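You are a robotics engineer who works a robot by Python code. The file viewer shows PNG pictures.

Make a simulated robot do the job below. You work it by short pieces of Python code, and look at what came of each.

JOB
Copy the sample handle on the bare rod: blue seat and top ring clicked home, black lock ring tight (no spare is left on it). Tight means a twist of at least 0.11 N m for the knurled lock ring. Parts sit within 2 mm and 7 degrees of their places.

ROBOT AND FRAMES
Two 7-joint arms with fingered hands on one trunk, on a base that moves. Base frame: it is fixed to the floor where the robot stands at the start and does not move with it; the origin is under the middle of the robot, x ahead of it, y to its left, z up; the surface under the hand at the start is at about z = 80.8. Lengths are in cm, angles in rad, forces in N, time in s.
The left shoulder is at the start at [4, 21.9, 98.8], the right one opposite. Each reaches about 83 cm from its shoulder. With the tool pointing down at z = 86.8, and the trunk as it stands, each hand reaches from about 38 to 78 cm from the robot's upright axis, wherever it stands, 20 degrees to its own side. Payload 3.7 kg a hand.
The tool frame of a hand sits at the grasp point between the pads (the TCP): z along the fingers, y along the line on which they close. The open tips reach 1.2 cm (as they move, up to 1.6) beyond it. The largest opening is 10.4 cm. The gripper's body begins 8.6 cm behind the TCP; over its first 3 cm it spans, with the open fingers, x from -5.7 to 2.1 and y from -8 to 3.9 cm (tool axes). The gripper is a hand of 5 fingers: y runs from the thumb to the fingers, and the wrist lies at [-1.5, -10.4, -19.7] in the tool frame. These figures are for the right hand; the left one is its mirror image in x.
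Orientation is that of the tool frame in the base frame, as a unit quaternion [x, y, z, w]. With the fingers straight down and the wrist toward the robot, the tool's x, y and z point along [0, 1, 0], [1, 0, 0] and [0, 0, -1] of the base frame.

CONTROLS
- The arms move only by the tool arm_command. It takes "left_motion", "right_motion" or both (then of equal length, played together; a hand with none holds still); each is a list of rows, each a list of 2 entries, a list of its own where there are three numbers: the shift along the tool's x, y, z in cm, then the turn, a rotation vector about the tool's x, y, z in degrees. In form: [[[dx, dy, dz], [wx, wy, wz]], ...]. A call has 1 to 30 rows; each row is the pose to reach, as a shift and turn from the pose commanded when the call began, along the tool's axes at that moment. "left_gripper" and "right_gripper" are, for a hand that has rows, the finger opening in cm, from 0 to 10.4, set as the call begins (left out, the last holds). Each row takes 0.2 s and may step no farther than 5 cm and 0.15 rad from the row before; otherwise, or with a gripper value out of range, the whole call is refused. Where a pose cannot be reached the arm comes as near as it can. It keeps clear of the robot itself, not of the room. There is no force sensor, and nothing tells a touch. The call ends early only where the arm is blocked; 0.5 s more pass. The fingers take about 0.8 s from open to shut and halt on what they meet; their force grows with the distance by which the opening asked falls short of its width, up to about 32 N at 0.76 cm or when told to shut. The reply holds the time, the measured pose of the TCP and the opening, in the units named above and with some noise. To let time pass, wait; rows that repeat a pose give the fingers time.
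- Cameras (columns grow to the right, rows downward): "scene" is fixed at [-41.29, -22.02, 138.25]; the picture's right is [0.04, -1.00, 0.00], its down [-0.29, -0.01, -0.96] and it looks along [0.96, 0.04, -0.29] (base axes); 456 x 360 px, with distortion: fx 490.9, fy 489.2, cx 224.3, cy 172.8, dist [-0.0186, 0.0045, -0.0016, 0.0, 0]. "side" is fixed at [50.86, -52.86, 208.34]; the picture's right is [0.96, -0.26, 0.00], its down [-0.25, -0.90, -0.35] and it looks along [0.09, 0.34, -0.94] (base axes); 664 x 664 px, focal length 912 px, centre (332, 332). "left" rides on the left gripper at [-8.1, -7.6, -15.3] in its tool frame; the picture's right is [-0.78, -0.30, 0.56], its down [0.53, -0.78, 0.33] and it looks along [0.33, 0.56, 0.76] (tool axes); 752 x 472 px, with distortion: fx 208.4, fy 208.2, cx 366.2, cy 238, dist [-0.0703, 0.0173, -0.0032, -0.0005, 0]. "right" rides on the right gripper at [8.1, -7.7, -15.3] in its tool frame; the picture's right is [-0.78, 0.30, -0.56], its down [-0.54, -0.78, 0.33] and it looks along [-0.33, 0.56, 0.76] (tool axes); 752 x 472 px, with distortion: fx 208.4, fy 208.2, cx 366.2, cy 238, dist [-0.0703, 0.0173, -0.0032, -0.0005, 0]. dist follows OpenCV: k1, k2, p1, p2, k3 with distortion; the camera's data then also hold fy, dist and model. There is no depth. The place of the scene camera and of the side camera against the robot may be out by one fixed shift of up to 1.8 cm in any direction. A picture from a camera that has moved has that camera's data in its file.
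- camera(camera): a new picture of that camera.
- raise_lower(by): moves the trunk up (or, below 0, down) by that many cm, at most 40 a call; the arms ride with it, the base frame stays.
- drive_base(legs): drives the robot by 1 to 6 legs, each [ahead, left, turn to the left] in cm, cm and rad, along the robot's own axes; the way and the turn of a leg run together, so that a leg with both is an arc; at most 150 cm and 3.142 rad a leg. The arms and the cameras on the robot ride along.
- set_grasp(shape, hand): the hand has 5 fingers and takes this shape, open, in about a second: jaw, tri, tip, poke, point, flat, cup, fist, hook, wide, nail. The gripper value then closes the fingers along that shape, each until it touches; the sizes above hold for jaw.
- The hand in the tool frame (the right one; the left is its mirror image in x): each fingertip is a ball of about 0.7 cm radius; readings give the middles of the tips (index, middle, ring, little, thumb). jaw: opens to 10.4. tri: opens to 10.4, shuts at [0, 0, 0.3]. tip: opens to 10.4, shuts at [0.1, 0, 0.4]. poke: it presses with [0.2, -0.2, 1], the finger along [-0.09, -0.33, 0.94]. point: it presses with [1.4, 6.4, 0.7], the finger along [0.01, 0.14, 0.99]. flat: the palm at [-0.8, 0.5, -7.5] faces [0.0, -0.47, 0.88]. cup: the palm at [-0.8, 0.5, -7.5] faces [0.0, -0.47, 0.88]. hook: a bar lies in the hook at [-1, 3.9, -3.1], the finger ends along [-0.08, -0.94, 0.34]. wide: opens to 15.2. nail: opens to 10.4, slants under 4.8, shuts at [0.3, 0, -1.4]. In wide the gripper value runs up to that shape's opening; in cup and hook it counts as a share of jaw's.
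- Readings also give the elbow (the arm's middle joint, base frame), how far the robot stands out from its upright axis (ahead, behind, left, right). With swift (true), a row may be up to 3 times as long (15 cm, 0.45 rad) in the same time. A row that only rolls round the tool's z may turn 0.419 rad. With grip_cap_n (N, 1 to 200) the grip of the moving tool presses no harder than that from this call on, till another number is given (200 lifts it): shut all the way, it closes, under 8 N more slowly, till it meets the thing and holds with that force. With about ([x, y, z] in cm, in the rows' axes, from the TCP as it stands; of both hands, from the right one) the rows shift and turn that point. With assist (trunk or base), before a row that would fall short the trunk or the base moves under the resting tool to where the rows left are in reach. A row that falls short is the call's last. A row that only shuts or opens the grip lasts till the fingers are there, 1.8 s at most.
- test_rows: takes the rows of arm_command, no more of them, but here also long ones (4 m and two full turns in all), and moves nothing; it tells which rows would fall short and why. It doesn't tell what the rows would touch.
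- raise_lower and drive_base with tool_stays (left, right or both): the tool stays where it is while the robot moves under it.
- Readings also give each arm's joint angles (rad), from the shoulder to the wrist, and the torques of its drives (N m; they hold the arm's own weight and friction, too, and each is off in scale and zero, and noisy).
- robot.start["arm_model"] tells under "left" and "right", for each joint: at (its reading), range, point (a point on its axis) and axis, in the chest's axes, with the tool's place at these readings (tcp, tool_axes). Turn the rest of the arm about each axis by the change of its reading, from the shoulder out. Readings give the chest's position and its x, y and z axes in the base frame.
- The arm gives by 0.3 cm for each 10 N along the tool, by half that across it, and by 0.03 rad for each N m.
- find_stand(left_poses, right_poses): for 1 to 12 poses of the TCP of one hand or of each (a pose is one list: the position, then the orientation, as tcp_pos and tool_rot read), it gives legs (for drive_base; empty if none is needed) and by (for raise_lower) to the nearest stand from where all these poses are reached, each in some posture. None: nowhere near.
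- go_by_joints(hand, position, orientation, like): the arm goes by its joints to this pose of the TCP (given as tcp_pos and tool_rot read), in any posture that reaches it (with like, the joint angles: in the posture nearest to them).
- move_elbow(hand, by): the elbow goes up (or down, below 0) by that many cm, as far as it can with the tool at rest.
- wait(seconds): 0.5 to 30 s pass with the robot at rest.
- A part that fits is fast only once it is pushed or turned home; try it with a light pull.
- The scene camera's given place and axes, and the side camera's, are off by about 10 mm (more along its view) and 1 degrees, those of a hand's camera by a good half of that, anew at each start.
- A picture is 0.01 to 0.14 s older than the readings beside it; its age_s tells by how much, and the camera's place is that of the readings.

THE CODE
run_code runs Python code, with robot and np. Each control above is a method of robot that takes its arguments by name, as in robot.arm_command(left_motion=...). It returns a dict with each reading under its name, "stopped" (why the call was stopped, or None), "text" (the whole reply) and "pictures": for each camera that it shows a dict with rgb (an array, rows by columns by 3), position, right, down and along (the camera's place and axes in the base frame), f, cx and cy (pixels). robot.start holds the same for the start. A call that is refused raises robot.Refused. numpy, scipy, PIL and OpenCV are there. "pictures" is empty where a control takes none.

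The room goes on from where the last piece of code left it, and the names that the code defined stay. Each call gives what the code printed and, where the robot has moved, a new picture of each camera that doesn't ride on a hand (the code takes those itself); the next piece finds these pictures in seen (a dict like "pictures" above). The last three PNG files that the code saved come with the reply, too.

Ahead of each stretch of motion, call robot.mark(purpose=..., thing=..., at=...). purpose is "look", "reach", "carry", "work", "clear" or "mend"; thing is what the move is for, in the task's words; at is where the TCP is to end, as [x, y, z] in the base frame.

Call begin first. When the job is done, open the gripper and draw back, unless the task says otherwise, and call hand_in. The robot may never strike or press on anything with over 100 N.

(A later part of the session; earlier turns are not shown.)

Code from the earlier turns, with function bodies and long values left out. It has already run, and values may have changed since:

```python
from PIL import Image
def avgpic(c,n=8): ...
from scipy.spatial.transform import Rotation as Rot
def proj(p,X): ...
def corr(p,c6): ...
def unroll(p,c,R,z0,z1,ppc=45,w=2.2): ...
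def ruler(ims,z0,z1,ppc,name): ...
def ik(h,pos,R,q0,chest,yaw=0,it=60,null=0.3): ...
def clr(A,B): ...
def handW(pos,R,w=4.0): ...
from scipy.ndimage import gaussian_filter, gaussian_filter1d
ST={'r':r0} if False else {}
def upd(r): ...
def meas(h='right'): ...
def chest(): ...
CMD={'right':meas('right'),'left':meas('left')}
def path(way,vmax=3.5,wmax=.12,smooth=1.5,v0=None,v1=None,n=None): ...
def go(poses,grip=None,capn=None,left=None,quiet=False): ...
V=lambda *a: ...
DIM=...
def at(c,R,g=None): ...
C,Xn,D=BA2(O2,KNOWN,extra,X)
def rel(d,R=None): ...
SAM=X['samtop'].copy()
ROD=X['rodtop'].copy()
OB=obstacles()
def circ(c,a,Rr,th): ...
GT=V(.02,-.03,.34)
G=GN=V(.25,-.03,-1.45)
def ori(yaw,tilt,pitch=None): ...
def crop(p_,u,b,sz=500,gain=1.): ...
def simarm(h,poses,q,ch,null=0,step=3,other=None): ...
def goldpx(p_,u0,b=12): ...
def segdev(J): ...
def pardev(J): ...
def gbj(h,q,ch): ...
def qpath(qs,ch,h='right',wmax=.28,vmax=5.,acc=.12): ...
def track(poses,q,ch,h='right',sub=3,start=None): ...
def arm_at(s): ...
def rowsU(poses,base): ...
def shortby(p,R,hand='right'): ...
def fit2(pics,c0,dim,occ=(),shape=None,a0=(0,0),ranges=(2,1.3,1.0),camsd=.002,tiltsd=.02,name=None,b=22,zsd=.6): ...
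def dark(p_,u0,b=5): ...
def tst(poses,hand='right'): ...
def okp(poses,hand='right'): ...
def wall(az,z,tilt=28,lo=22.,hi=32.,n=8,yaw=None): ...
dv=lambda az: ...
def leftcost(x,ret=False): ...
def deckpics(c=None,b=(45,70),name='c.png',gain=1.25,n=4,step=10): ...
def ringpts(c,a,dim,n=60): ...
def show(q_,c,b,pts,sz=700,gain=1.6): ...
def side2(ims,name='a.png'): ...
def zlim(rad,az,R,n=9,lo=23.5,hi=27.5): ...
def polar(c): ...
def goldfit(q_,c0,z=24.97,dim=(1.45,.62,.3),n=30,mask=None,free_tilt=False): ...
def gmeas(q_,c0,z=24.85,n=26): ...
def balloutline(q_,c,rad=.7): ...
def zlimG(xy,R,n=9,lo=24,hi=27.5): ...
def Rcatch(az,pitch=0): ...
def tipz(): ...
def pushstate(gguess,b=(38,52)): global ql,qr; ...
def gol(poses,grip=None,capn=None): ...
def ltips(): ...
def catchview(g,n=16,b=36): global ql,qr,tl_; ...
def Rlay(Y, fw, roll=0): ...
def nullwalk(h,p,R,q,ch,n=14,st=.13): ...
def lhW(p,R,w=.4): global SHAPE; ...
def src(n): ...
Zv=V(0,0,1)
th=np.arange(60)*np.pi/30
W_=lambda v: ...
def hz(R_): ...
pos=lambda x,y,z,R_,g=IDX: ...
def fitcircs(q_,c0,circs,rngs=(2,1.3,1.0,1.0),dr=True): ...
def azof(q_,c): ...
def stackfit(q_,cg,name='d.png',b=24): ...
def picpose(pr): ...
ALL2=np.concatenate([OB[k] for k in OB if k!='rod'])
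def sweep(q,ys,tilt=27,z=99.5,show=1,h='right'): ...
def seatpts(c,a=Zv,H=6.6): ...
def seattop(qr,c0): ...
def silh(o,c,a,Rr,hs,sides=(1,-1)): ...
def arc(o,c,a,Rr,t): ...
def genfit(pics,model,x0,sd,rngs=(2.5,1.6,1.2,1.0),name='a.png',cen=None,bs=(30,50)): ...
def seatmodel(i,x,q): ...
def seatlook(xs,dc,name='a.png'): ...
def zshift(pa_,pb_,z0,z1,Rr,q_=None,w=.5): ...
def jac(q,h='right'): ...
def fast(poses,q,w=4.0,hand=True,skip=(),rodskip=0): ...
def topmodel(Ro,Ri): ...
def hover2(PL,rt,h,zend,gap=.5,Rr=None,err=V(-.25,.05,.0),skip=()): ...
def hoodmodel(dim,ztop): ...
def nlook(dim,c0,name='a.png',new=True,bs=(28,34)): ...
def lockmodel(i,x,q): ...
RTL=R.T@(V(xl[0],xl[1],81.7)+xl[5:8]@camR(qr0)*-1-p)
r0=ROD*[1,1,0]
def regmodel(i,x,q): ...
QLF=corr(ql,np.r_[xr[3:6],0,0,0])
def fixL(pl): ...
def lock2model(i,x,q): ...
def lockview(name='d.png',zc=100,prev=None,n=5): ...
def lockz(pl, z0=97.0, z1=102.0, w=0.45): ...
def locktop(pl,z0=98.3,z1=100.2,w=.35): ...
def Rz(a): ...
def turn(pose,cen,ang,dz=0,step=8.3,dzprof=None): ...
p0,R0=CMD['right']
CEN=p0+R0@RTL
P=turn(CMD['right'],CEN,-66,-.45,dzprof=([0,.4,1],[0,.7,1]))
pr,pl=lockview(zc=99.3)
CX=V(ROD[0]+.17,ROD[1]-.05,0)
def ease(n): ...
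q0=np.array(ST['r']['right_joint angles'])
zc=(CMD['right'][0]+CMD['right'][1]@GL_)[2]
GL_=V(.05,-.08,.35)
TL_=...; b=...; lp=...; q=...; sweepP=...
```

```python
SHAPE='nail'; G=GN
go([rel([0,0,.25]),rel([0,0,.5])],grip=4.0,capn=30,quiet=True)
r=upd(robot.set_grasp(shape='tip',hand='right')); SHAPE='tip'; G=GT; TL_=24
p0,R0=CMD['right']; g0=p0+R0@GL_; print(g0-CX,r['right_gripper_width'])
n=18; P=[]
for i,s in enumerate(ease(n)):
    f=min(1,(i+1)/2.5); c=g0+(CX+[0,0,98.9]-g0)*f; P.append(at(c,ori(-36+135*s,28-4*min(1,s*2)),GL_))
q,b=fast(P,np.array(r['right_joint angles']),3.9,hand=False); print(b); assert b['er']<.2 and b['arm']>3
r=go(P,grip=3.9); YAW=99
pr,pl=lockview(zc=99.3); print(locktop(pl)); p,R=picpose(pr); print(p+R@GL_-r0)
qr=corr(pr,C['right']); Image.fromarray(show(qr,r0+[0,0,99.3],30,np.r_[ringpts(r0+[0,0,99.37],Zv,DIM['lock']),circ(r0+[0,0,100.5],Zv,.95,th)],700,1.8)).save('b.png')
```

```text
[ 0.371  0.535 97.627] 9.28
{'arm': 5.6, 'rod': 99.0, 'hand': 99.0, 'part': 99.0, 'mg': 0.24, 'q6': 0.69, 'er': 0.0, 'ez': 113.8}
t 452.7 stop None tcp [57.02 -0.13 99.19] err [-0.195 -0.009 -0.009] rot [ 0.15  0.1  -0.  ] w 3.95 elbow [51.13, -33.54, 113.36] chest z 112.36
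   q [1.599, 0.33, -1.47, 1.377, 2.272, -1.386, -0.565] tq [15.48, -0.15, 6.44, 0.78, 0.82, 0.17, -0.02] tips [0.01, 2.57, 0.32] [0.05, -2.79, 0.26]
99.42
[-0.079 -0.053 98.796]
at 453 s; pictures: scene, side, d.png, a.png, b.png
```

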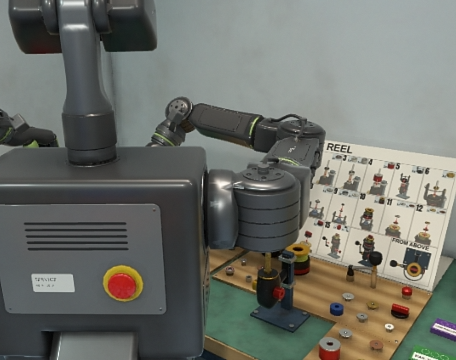

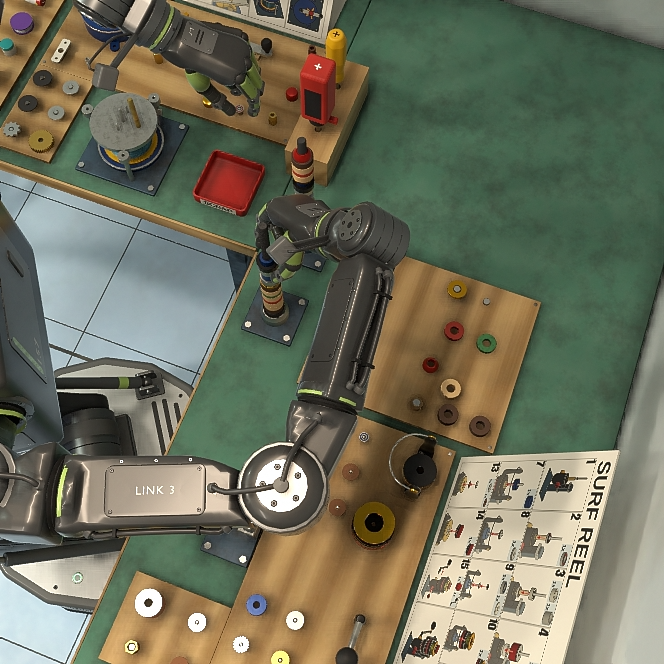

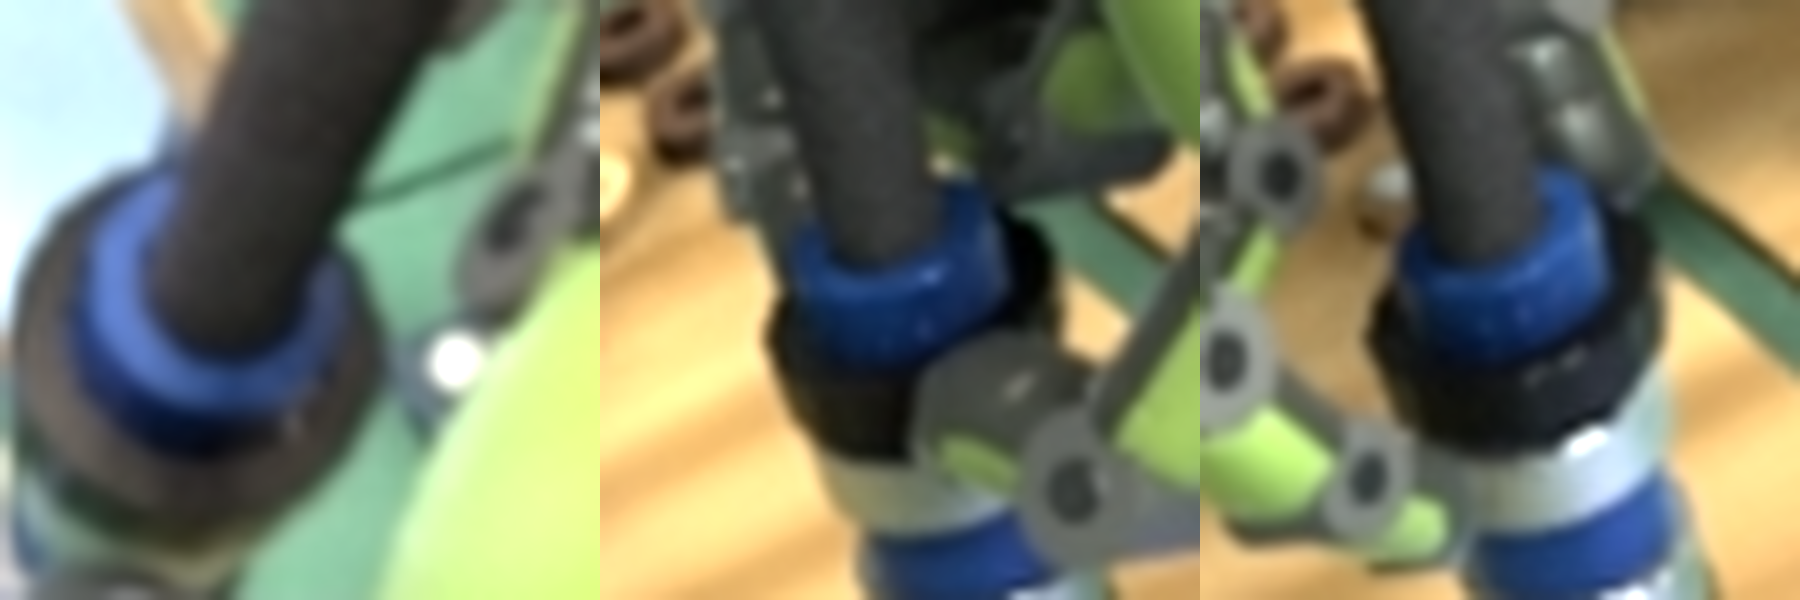

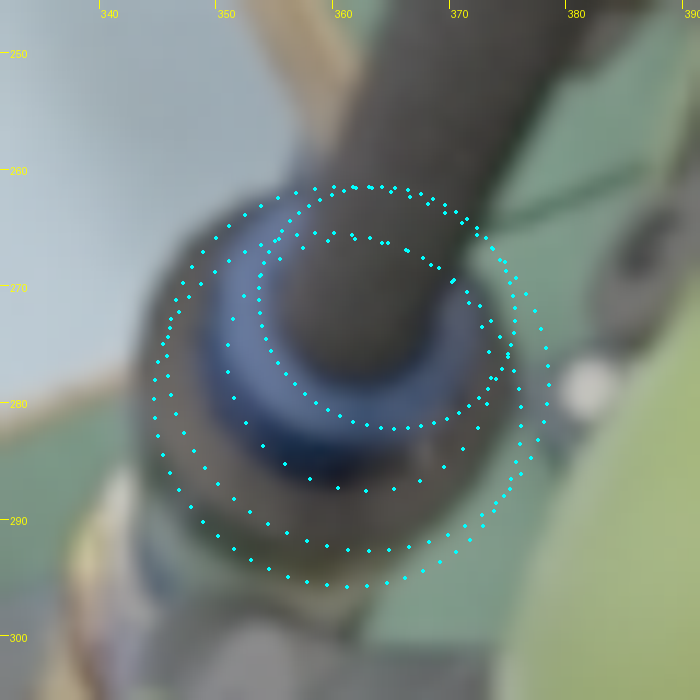

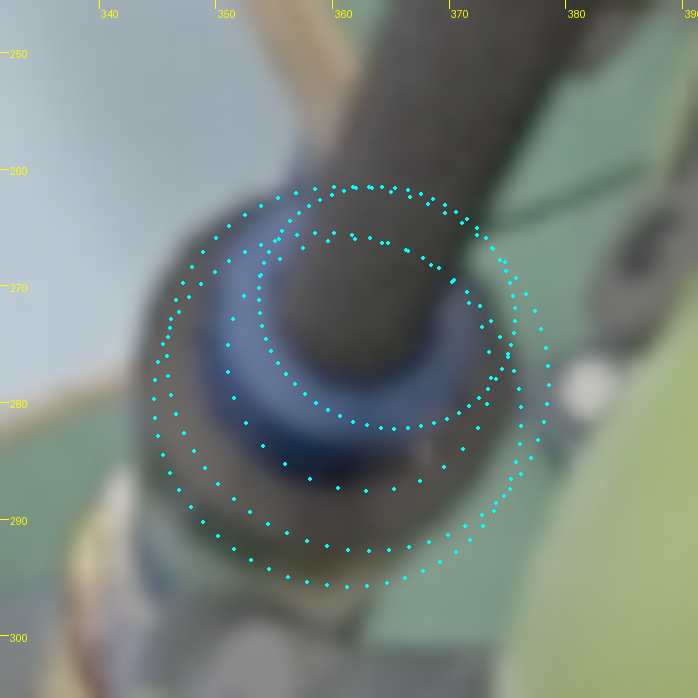

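```python
def cx(Y): return r0+V(np.interp(Y,[-36,30,99],[.17,.17,.02]),np.interp(Y,[-36,30,99],[-.05,-.08,-.06]),0)
lp=lambda Y,z: at(cx(Y)+[0,0,z],ori(Y,TL_),GL_)
def stroke(z0,z1,capn=12,Y0=99,Y1=-36,close=2.0):
    P=[lp(Y0,z0)]+sweepP(Y0,Y1,z0,z1)
    q,b=fast(P,np.array(ST['r']['right_joint angles']),2.5,hand=False); print(b); assert b['er']<.2 and b['arm']>3 and b['q6']>.3
    return go(P,grip=close,capn=capn)
def swingback(z0,z1,Y0=-36,Y1=99):
    P=[lp(Y0,z0)]+sweepP(Y0,Y1,z0,z1)
    q,b=fast(P,np.array(ST['r']['right_joint angles']),3.9,hand=False); print(b); assert b['er']<.2 and b['arm']>3 and b['q6']>.3
    return go(P,grip=3.9)
PLa=ST['pics'][1]
r=stroke(98.85,98.55)
pr,pl=lockview(zc=99.3); print(locktop(pl))
```

```text
{'arm': 5.5, 'rod': 99.0, 'hand': 99.0, 'part': 99.0, 'mg': 0.24, 'q6': 0.68, 'er': 0.0, 'ez': 125.7}
t 456.9 stop None tcp [56.8  -0.26 98.99] err [-0.196  0.169  0.141] rot [ 0.12 -0.27 -0.17] w 2.5 elbow [49.13, -28.84, 126.37] chest z 112.14
   q [2.046, 0.188, -1.803, 2.18, 1.223, -1.583, 2.777] tq [10.77, 0.03, 4.74, -1.0, -0.36, -0.17, -0.04] tips [0.12, 1.61, 0.36] [0.01, -2.08, 0.35]
99.37
at 457 s; pictures: scene, side, d.png
```

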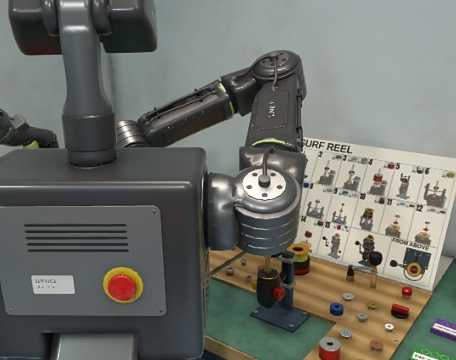

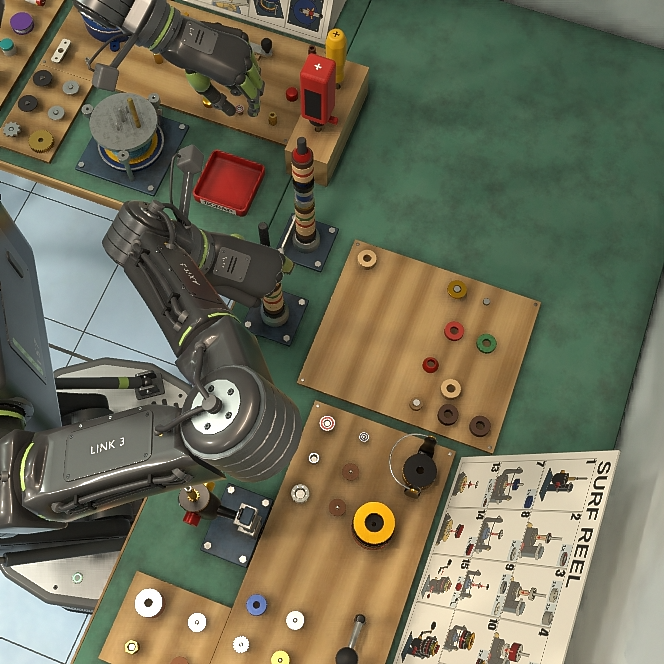

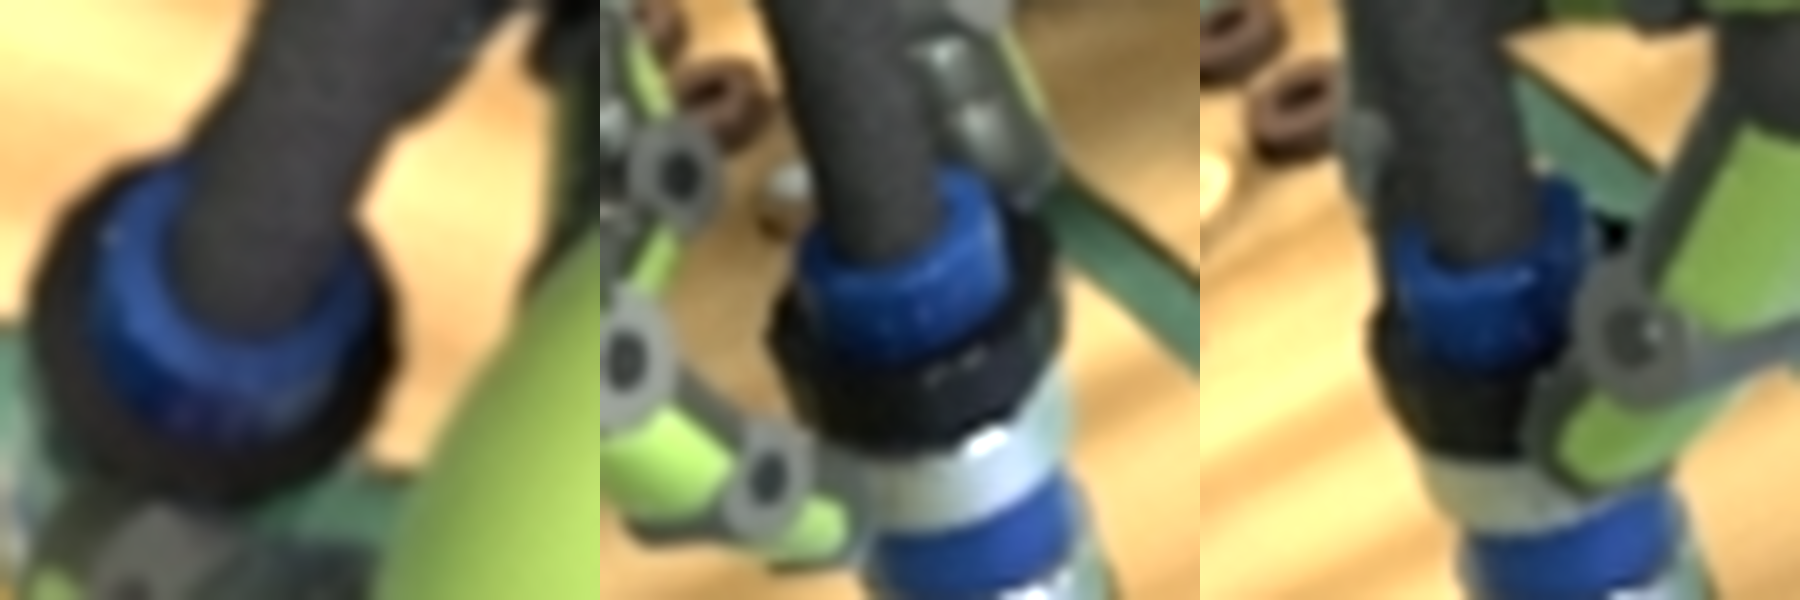

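```python
def prof(pl,Rr,z0,z1,x0,x1,ppc=100):
    A=unroll(fixL(pl),ROD,Rr,z0,z1,ppc,1.6); xs=np.arange(-1.6,1.6,1/ppc); return z1-np.arange(A.shape[0])/ppc, A[:,(xs>=x0)&(xs<=x1)].mean(1)
import matplotlib; matplotlib.use('Agg'); import matplotlib.pyplot as plt
PLb=pl
fig,ax=plt.subplots(1,2,figsize=(15,6))
for nm,p_ in (('before',PLa),('after',PLb)):
    zs,A=prof(p_,1.0,96,101.5,-.6,-.05); ax[0].plot(zs,A[:,2]-A[:,0],label=nm); zs,A=prof(p_,1.35,95.5,101,-.9,-.3); ax[1].plot(zs,A[:,1],label=nm)
ax[0].legend(); ax[0].grid(); ax[1].grid(); plt.savefig('b.png',dpi=90); plt.close()
ruler([unroll(fixL(p_),ROD,1.2,96,101.5,120)*2.2 for p_ in (PLa,PLb)]+[unroll(fixL(PLb),V(*SAM[:2],0),1.2,96,101.5,120)*2.2],96,101.5,120,'d.png')
```

```text
Traceback (most recent call last):
  File "code338", line 3, in <module>
    import matplotlib; matplotlib.use('Agg'); import matplotlib.pyplot as plt
    ^^^^^^^^^^^^^^^^^
ModuleNotFoundError: No module named 'matplotlib'
at 457 s; pictures: none, as the robot has not moved
```

```python
PLb=pl
def edgez(pl,Rr,z0,z1,x0,x1,f,sg):
    zs,A=prof(pl,Rr,z0,z1,x0,x1); g=sg*gaussian_filter1d(np.gradient(f(A)),5); g[:6]=0; g[-6:]=0; i=np.argmax(g); w=np.clip(g[max(0,i-20):i+21]-.4*g[i],0,None); return round(float((zs[max(0,i-20):i+21]*w).sum()/w.sum()),3)
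def levels(pl): 
    return dict(seat=edgez(pl,1.0,100.4,101.4,-.5,0,lambda A:A[:,2]-A[:,0],1),lock=edgez(pl,1.0,98.4,99.9,-.55,-.05,lambda A:A[:,2]-A[:,0],-1),hoodtop=edgez(pl,1.35,97.5,98.6,-.7,-.2,lambda A:A[:,1],1),hoodbot=edgez(pl,1.35,96.2,97.3,-.7,-.2,lambda A:A[:,0],-1))
print(levels(PLa),levels(PLb))
ruler([unroll(fixL(p_),ROD,1.2,96,101.5,120)*2.2 for p_ in (PLa,PLb)]+[unroll(fixL(PLb),V(*SAM[:2],0),1.2,96,101.5,120)*2.2],96,101.5,120,'d.png')
```

```text
{'seat': 100.833, 'lock': 99.409, 'hoodtop': 98.105, 'hoodbot': 96.813} {'seat': 100.804, 'lock': 99.377, 'hoodtop': 98.047, 'hoodbot': 96.78}
at 457 s; pictures: d.png
```

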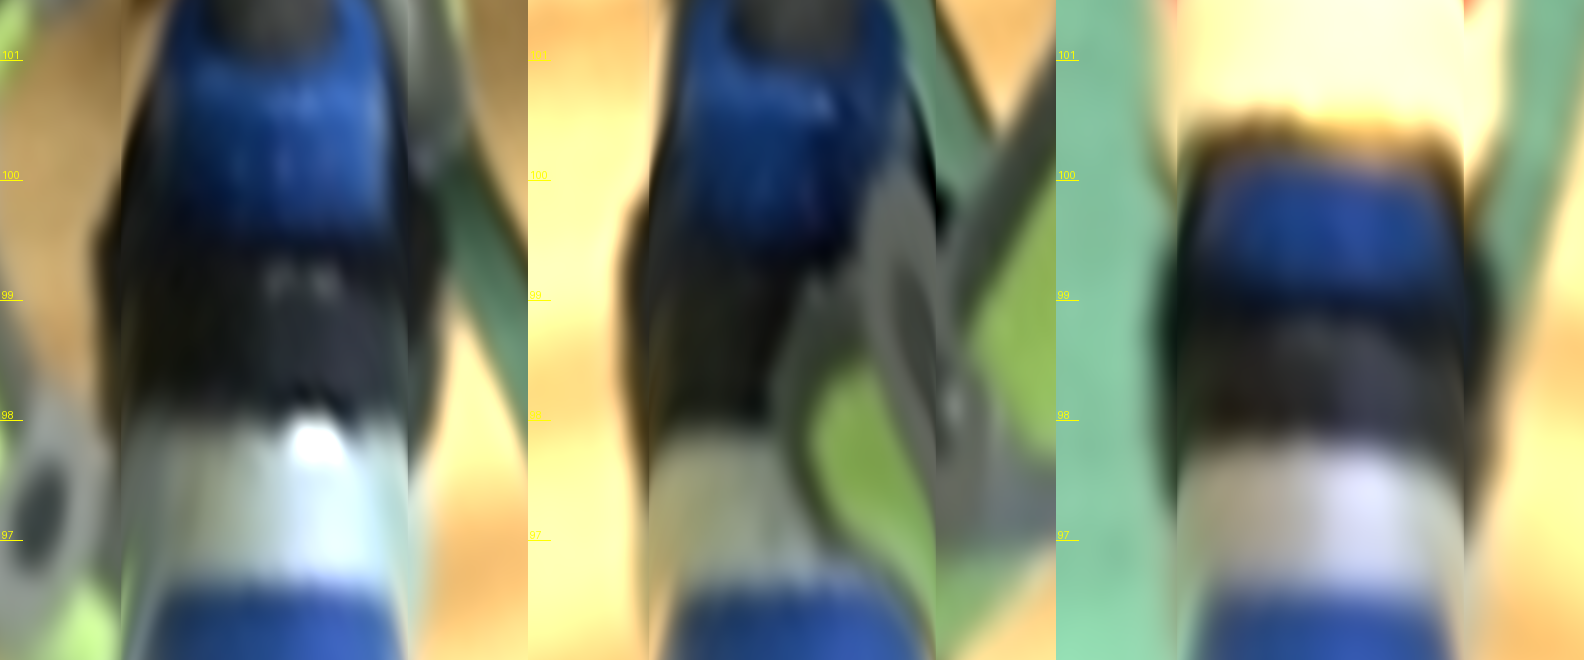

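```python
r=go([rel([0,0,.3]),rel([0,0,.6])],capn=8)
pr,pl=lockview(zc=99.3); PLc=pl; print(levels(PLb),levels(PLc))
```

```text
t 457.6 stop None tcp [56.82 -0.41 99.15] err [-0.176  0.019 -0.299] rot [-0.11  0.12 -0.03] w 2.36 elbow [48.92, -29.17, 126.62] chest z 112.17
   q [2.051, 0.192, -1.796, 2.178, 1.234, -1.583, 2.763] tq [14.12, 1.6, 6.29, -1.84, -1.44, -0.69, 0.16] tips [-0.04, 1.74, 0.47] [-0.09, -2.1, 0.27]
{'seat': 100.804, 'lock': 99.377, 'hoodtop': 98.047, 'hoodbot': 96.78} {'seat': 100.836, 'lock': 99.39, 'hoodtop': 98.067, 'hoodbot': 96.8}
at 458 s; pictures: scene, side, d.png
```

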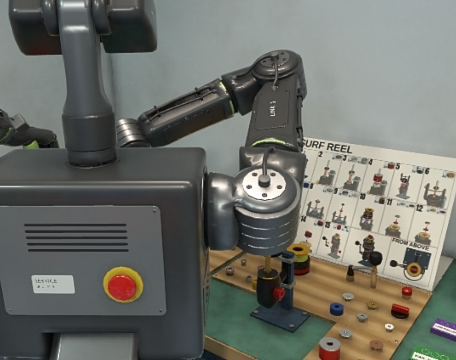

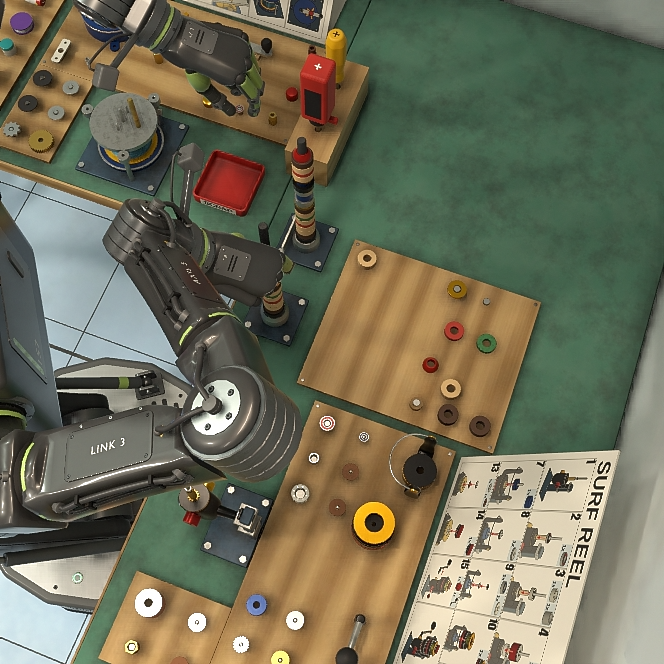

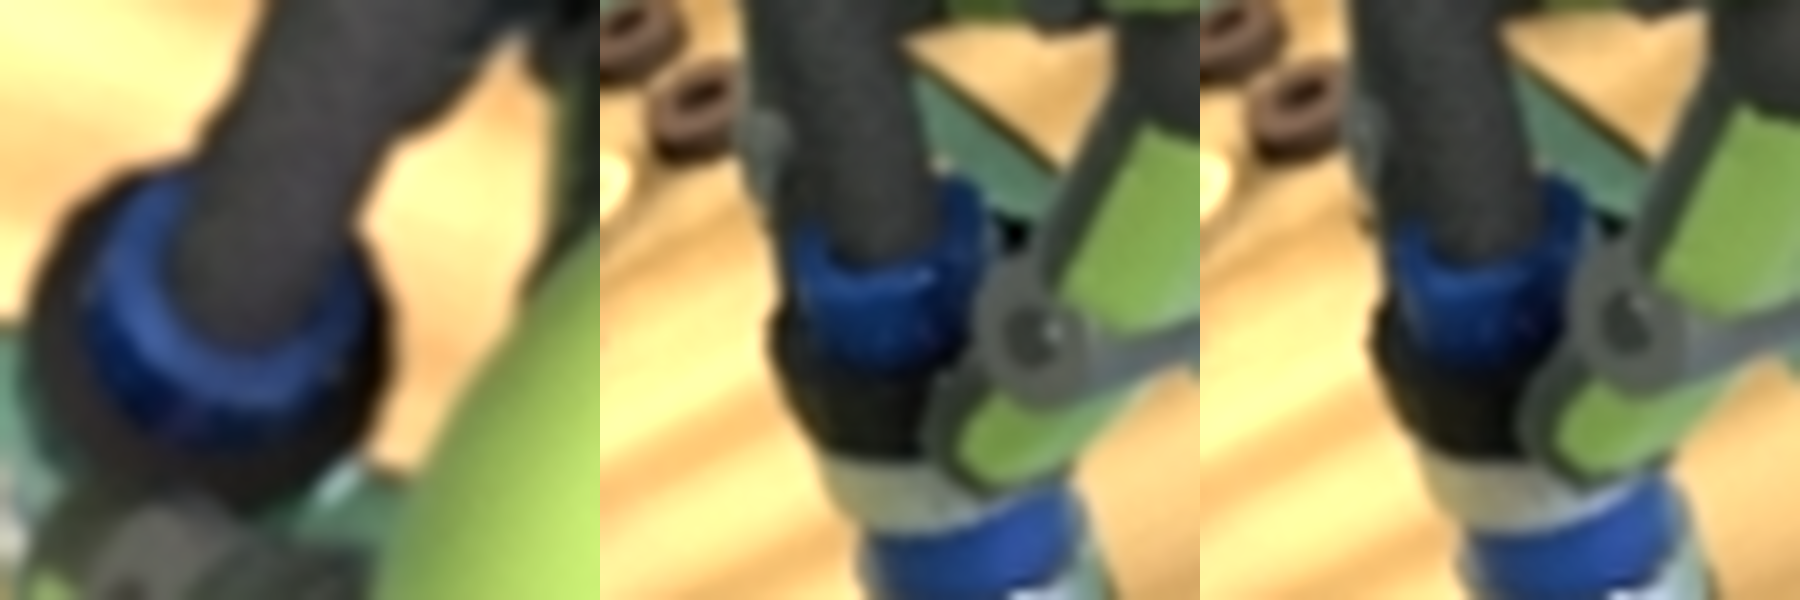

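```python
r=swingback(99.0,98.85)
pr,pl=lockview(zc=99.3,n=10); PLd=pl; PRd=pr; print(levels(PLa),'\n',levels(PLd))
print('ring',zshift(PLa,PLd,98.9,99.9,1.0,q_=QLF),'low edge',zshift(PLa,PLd,97.6,98.6,1.4,q_=QLF),'seat top',zshift(PLa,PLd,100.2,101.3,1.0,q_=QLF),'flange',zshift(PLa,PLd,94.3,97.2,1.3,q_=QLF))
u=proj(QLF,r0+[0,0,99.2])[0]; side2([crop(PLa,u,22,700,2.6),crop(PLd,u,22,700,2.6)],'b.png')
```

```text
{'arm': 5.9, 'rod': 99.0, 'hand': 99.0, 'part': 99.0, 'mg': 0.25, 'q6': 0.64, 'er': 0.0, 'ez': 114.3}
t 461.8 stop None tcp [56.83 -0.07 99.17] err [-0.235  0.061  0.021] rot [ 0.23 -0.12  0.34] w 3.91 elbow [51.19, -33.65, 114.48] chest z 112.53
   q [1.618, 0.335, -1.51, 1.388, 2.3, -1.363, -0.585] tq [15.02, -1.12, 6.49, 0.29, 0.86, 0.14, -0.07] tips [0.05, 2.76, 0.4] [-0.02, -2.82, 0.32]
{'seat': 100.833, 'lock': 99.409, 'hoodtop': 98.105, 'hoodbot': 96.813} 
 {'seat': 100.838, 'lock': 99.375, 'hoodtop': 98.125, 'hoodbot': 96.811}
ring [ 0.981 -0.04 ] low edge [0.999 0.01 ] seat top [0.998 0.01 ] flange [0.999 0.01 ]
at 462 s; pictures: scene, side, d.png, b.png
```

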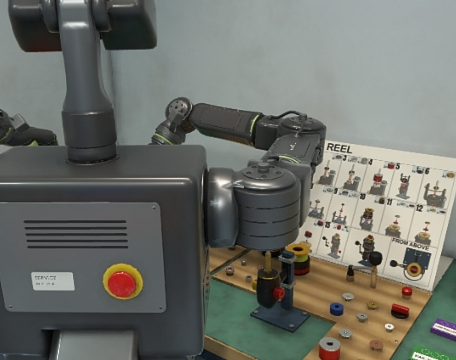

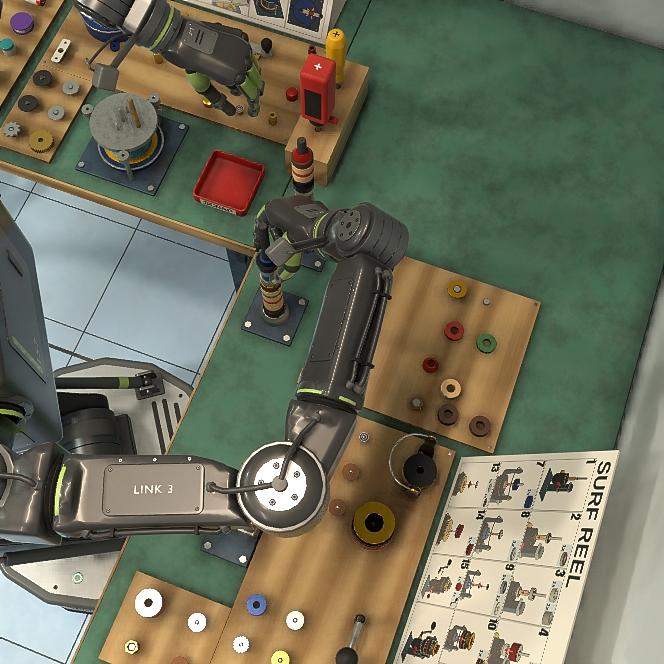

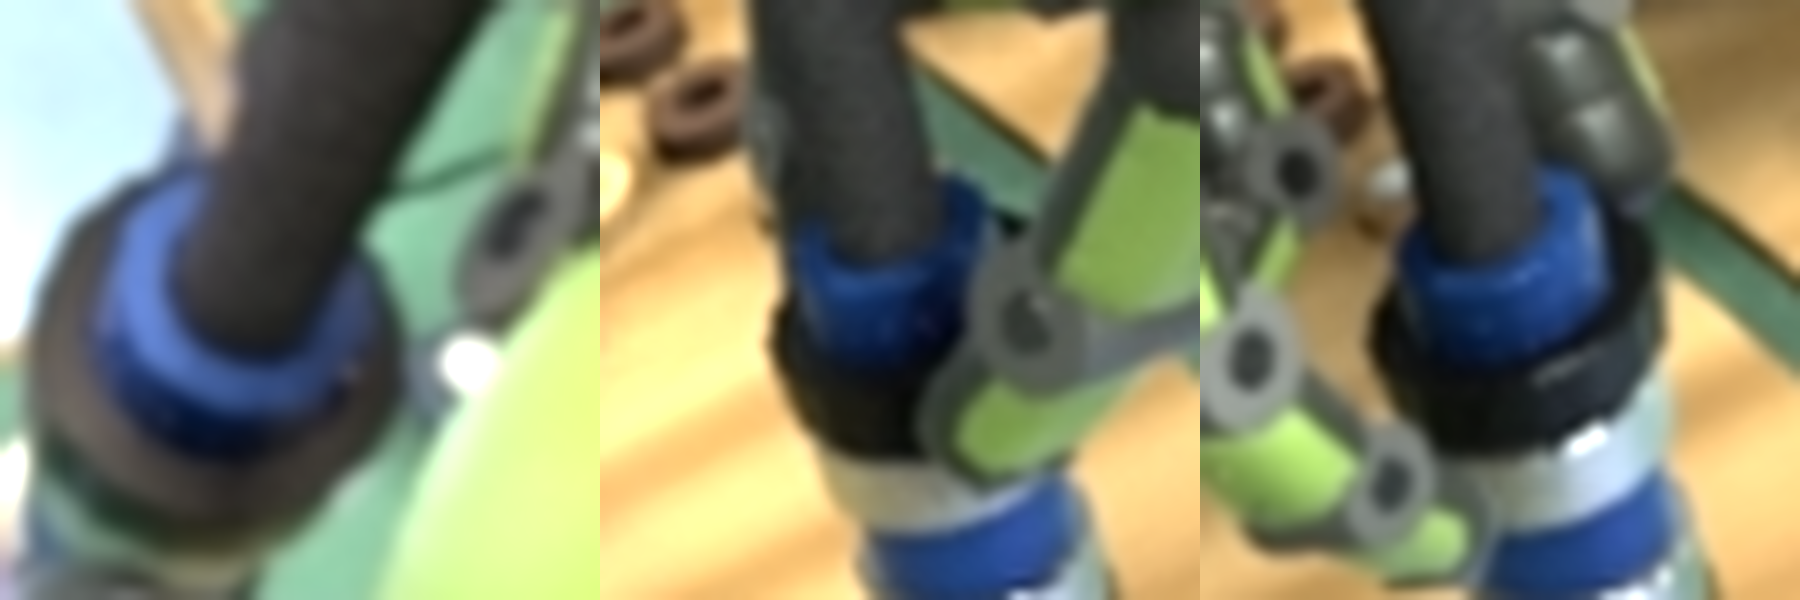

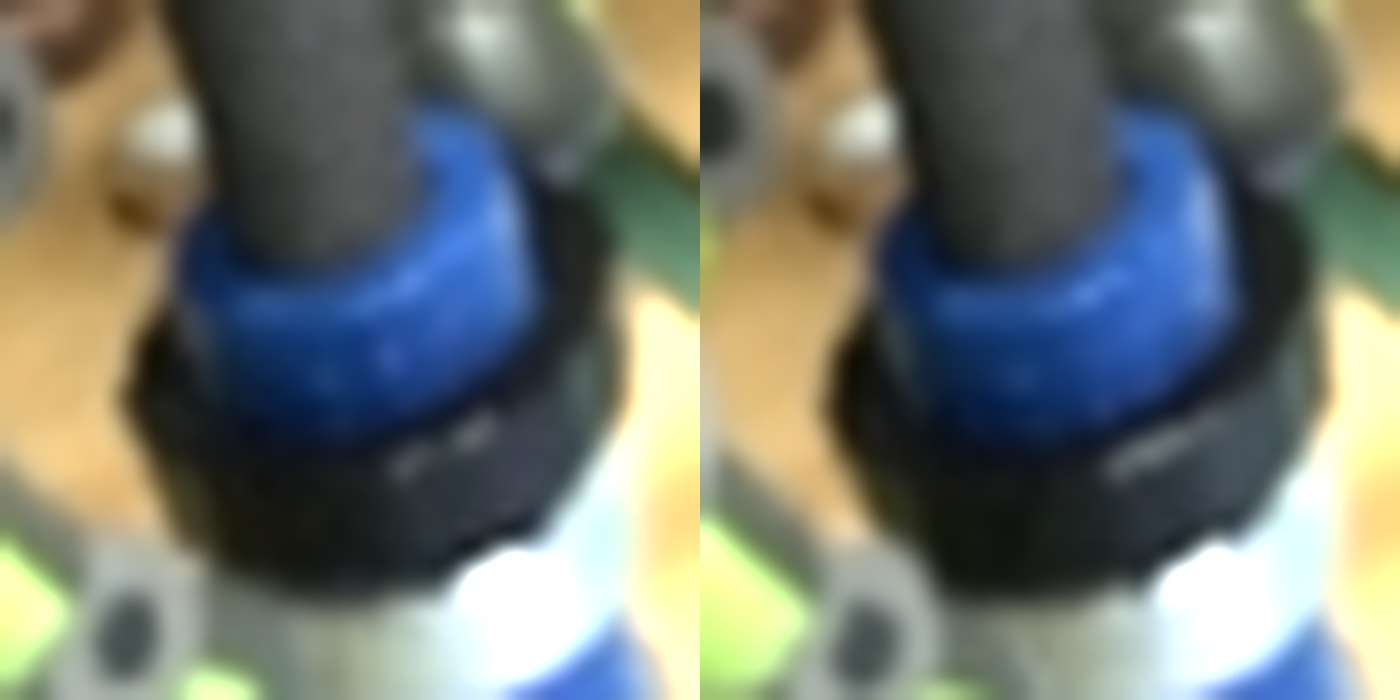

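```python
def stroke(z0,z1,capn=12,Y0=103,Y1=-38,close=2.0):
    P=[lp(Y0,z0)]+sweepP(Y0,Y1,z0,z1,step=8.3)
    q,b=fast(P[::2]+P[-1:],np.array(ST['r']['right_joint angles']),2.5,hand=False); assert b['arm']>3 and b['q6']>.3,b
    return go(P,grip=close,capn=capn,quiet=True)
def swingback(z0,z1,Y0=-38,Y1=103):
    P=[lp(Y0,z0)]+sweepP(Y0,Y1,z0,z1,step=8.3)
    return go(P,grip=3.9,quiet=True)
ZG=98.83; HIST=[]
def cycle(capn=12,Y0=103):
    global ZG
    r=stroke(ZG,ZG-.08,capn,Y0=Y0); tq=r['right_joint torques']; qq=r['right_joint angles']; er=meas()[0]-CMD['right'][0]; w=r['right_gripper_width']; pre=avgpic('right',2)
    ZG-=.045; r=swingback(ZG,ZG); pl=avgpic('left',5); lv=levels(pl); HIST.append((pl,pre,tq))
    print(r['clock'],'drop %.3f'%(lv['seat']-lv['lock']),lv,'tq',tq,'err',np.round(er,2),'w',w,'elbow',r['right_elbow'][2],'q',qq,r['stopped'])
    return r
cycle(Y0=99); cycle(); cycle()
side2([crop(h[0],u,22,600,2.6) for h in HIST[-3:]],'b.png')
```

```text
471.3 drop 1.529 {'seat': 100.842, 'lock': 99.313, 'hoodtop': 98.165, 'hoodbot': 96.762} tq [11.37, 2.07, 4.5, -1.59, -0.58, -0.79, -0.02] err [-0.17  0.06  0.04] w 2.47 elbow 114.42 q [2.094, 0.162, -1.838, 2.169, 1.26, -1.553, 2.815] None
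480.9 drop 1.567 {'seat': 100.807, 'lock': 99.24, 'hoodtop': 98.083, 'hoodbot': 96.712} tq [10.4, 0.22, 4.62, -0.83, -0.26, -0.18, -0.01] err [-0.28  0.01 -0.  ] w 2.32 elbow 114.1 q [2.103, 0.154, -1.85, 2.168, 1.269, -1.543, 2.826] None
490.8 drop 1.611 {'seat': 100.833, 'lock': 99.222, 'hoodtop': 98.094, 'hoodbot': 96.746} tq [10.59, 0.84, 4.66, -0.92, 0.01, -0.6, -0.12] err [-0.22  0.21 -0.08] w 2.44 elbow 114.46 q [2.096, 0.157, -1.841, 2.166, 1.271, -1.552, 2.819] None
at 491 s; pictures: scene, side, b.png
```

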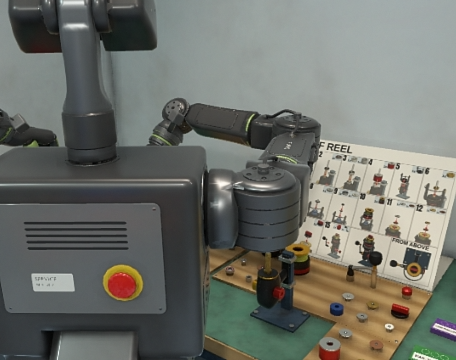

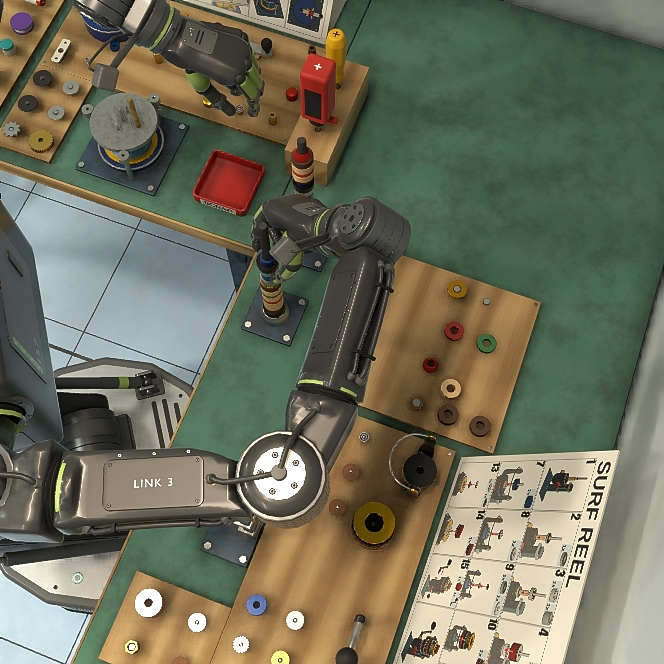

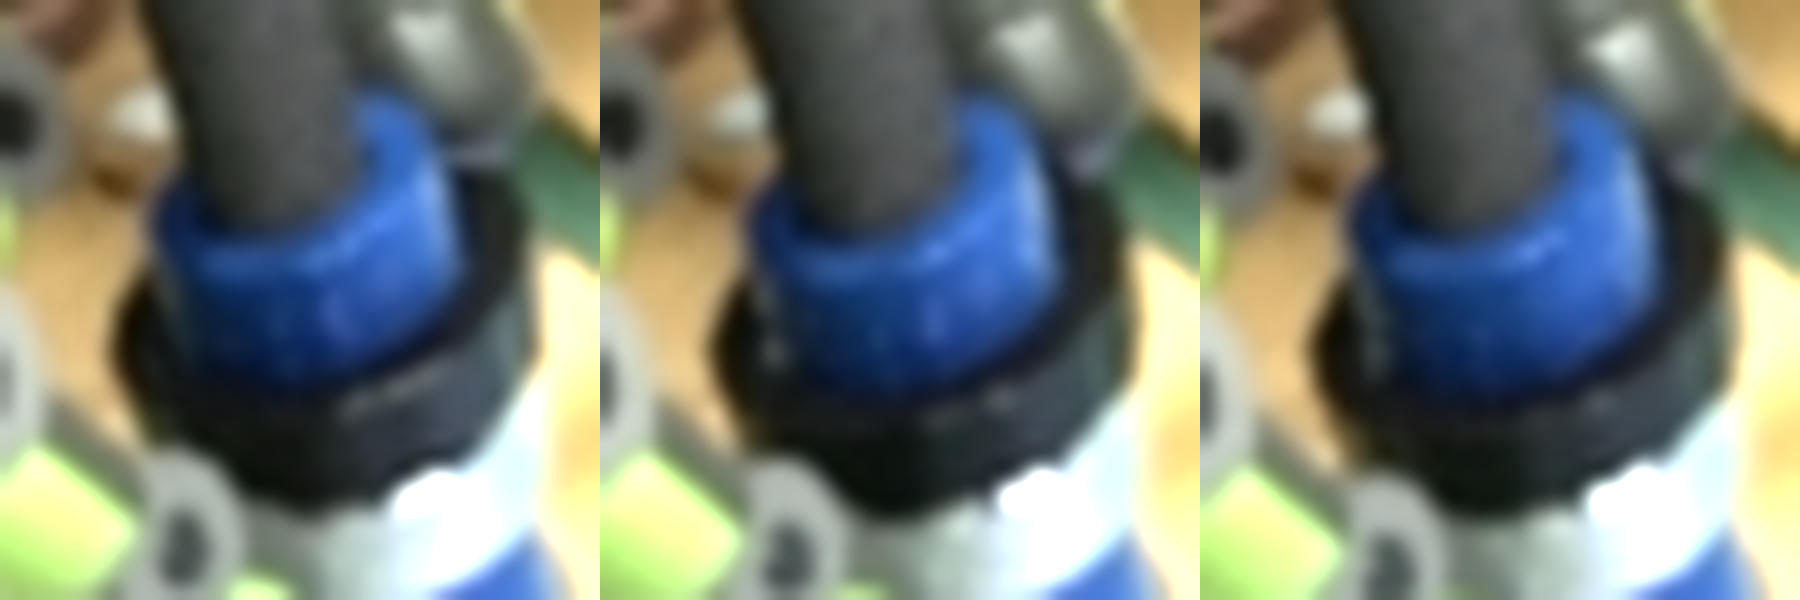

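```python
for i in range(4):
    r=cycle()
    lv0,lv1=levels(HIST[-2][0]),levels(HIST[-1][0])
side2([crop(h[0],u,22,450,2.6) for h in HIST[-4:]],'b.png')
```

```text
500.5 drop 1.635 {'seat': 100.837, 'lock': 99.202, 'hoodtop': 98.127, 'hoodbot': 96.757} tq [10.7, 0.71, 4.43, -0.21, -0.2, -0.59, -0.13] err [-0.13  0.01 -0.01] w 2.6 elbow 114.5 q [2.093, 0.155, -1.841, 2.169, 1.258, -1.557, 2.827] None
510.1 drop 1.716 {'seat': 100.821, 'lock': 99.105, 'hoodtop': 98.06, 'hoodbot': 96.66} tq [11.1, 0.79, 5.12, -0.96, -0.41, -0.54, -0.05] err [-0.18  0.02  0.04] w 2.5 elbow 114.49 q [2.08, 0.159, -1.836, 2.171, 1.253, -1.564, 2.826] None
519.9 drop 1.814 {'seat': 100.809, 'lock': 98.995, 'hoodtop': 97.989, 'hoodbot': 96.424} tq [11.1, 0.51, 4.6, -0.72, -0.34, -0.4, -0.11] err [-0.18  0.03  0.11] w 2.53 elbow 114.41 q [2.08, 0.161, -1.833, 2.169, 1.255, -1.566, 2.817] None
529.9 drop 1.806 {'seat': 100.806, 'lock': 99.0, 'hoodtop': 97.948, 'hoodbot': 96.712} tq [10.15, 0.29, 3.9, -0.96, 0.17, -0.5, 0.07] err [-0.08  0.14  0.06] w 2.35 elbow 114.02 q [2.084, 0.168, -1.831, 2.173, 1.253, -1.559, 2.808] None
at 530 s; pictures: scene, side, b.png
```

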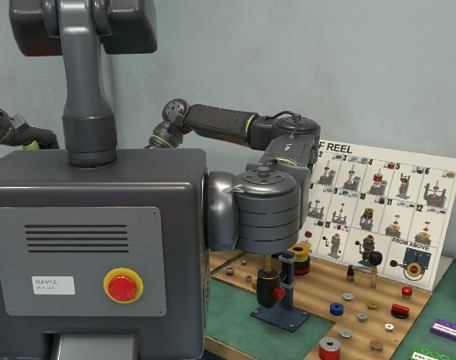

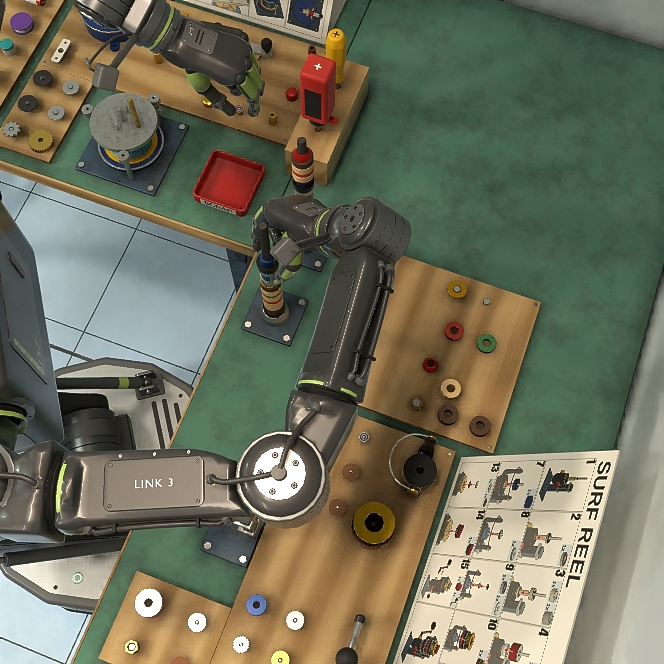

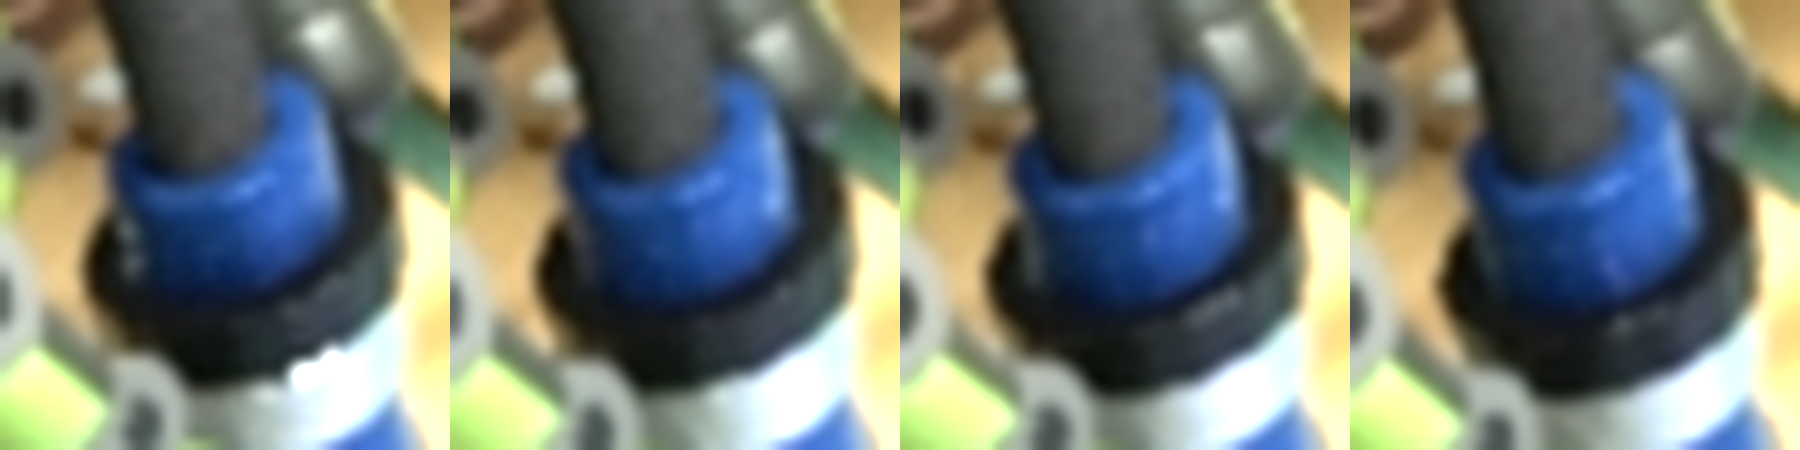

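```python
pl=avgpic('left',12); pr=avgpic('right',12); ql=fixL(pl)
ruler([unroll(ql,ROD,1.2,96,101.5,120)*2.2,unroll(ql,V(*SAM[:2],0),1.2,96,101.5,120)*2.2],96,101.5,120,'d.png')
side2([crop(pr,(360,278),22,600,2.2)]+[crop(h[1],(360,278),22,400,2.2).repeat(1,0) if 0 else crop(h[1],(360,278),22,600,2.2) for h in HIST[-2:]],'b.png')
```

```text
at 530 s; pictures: d.png, b.png
```

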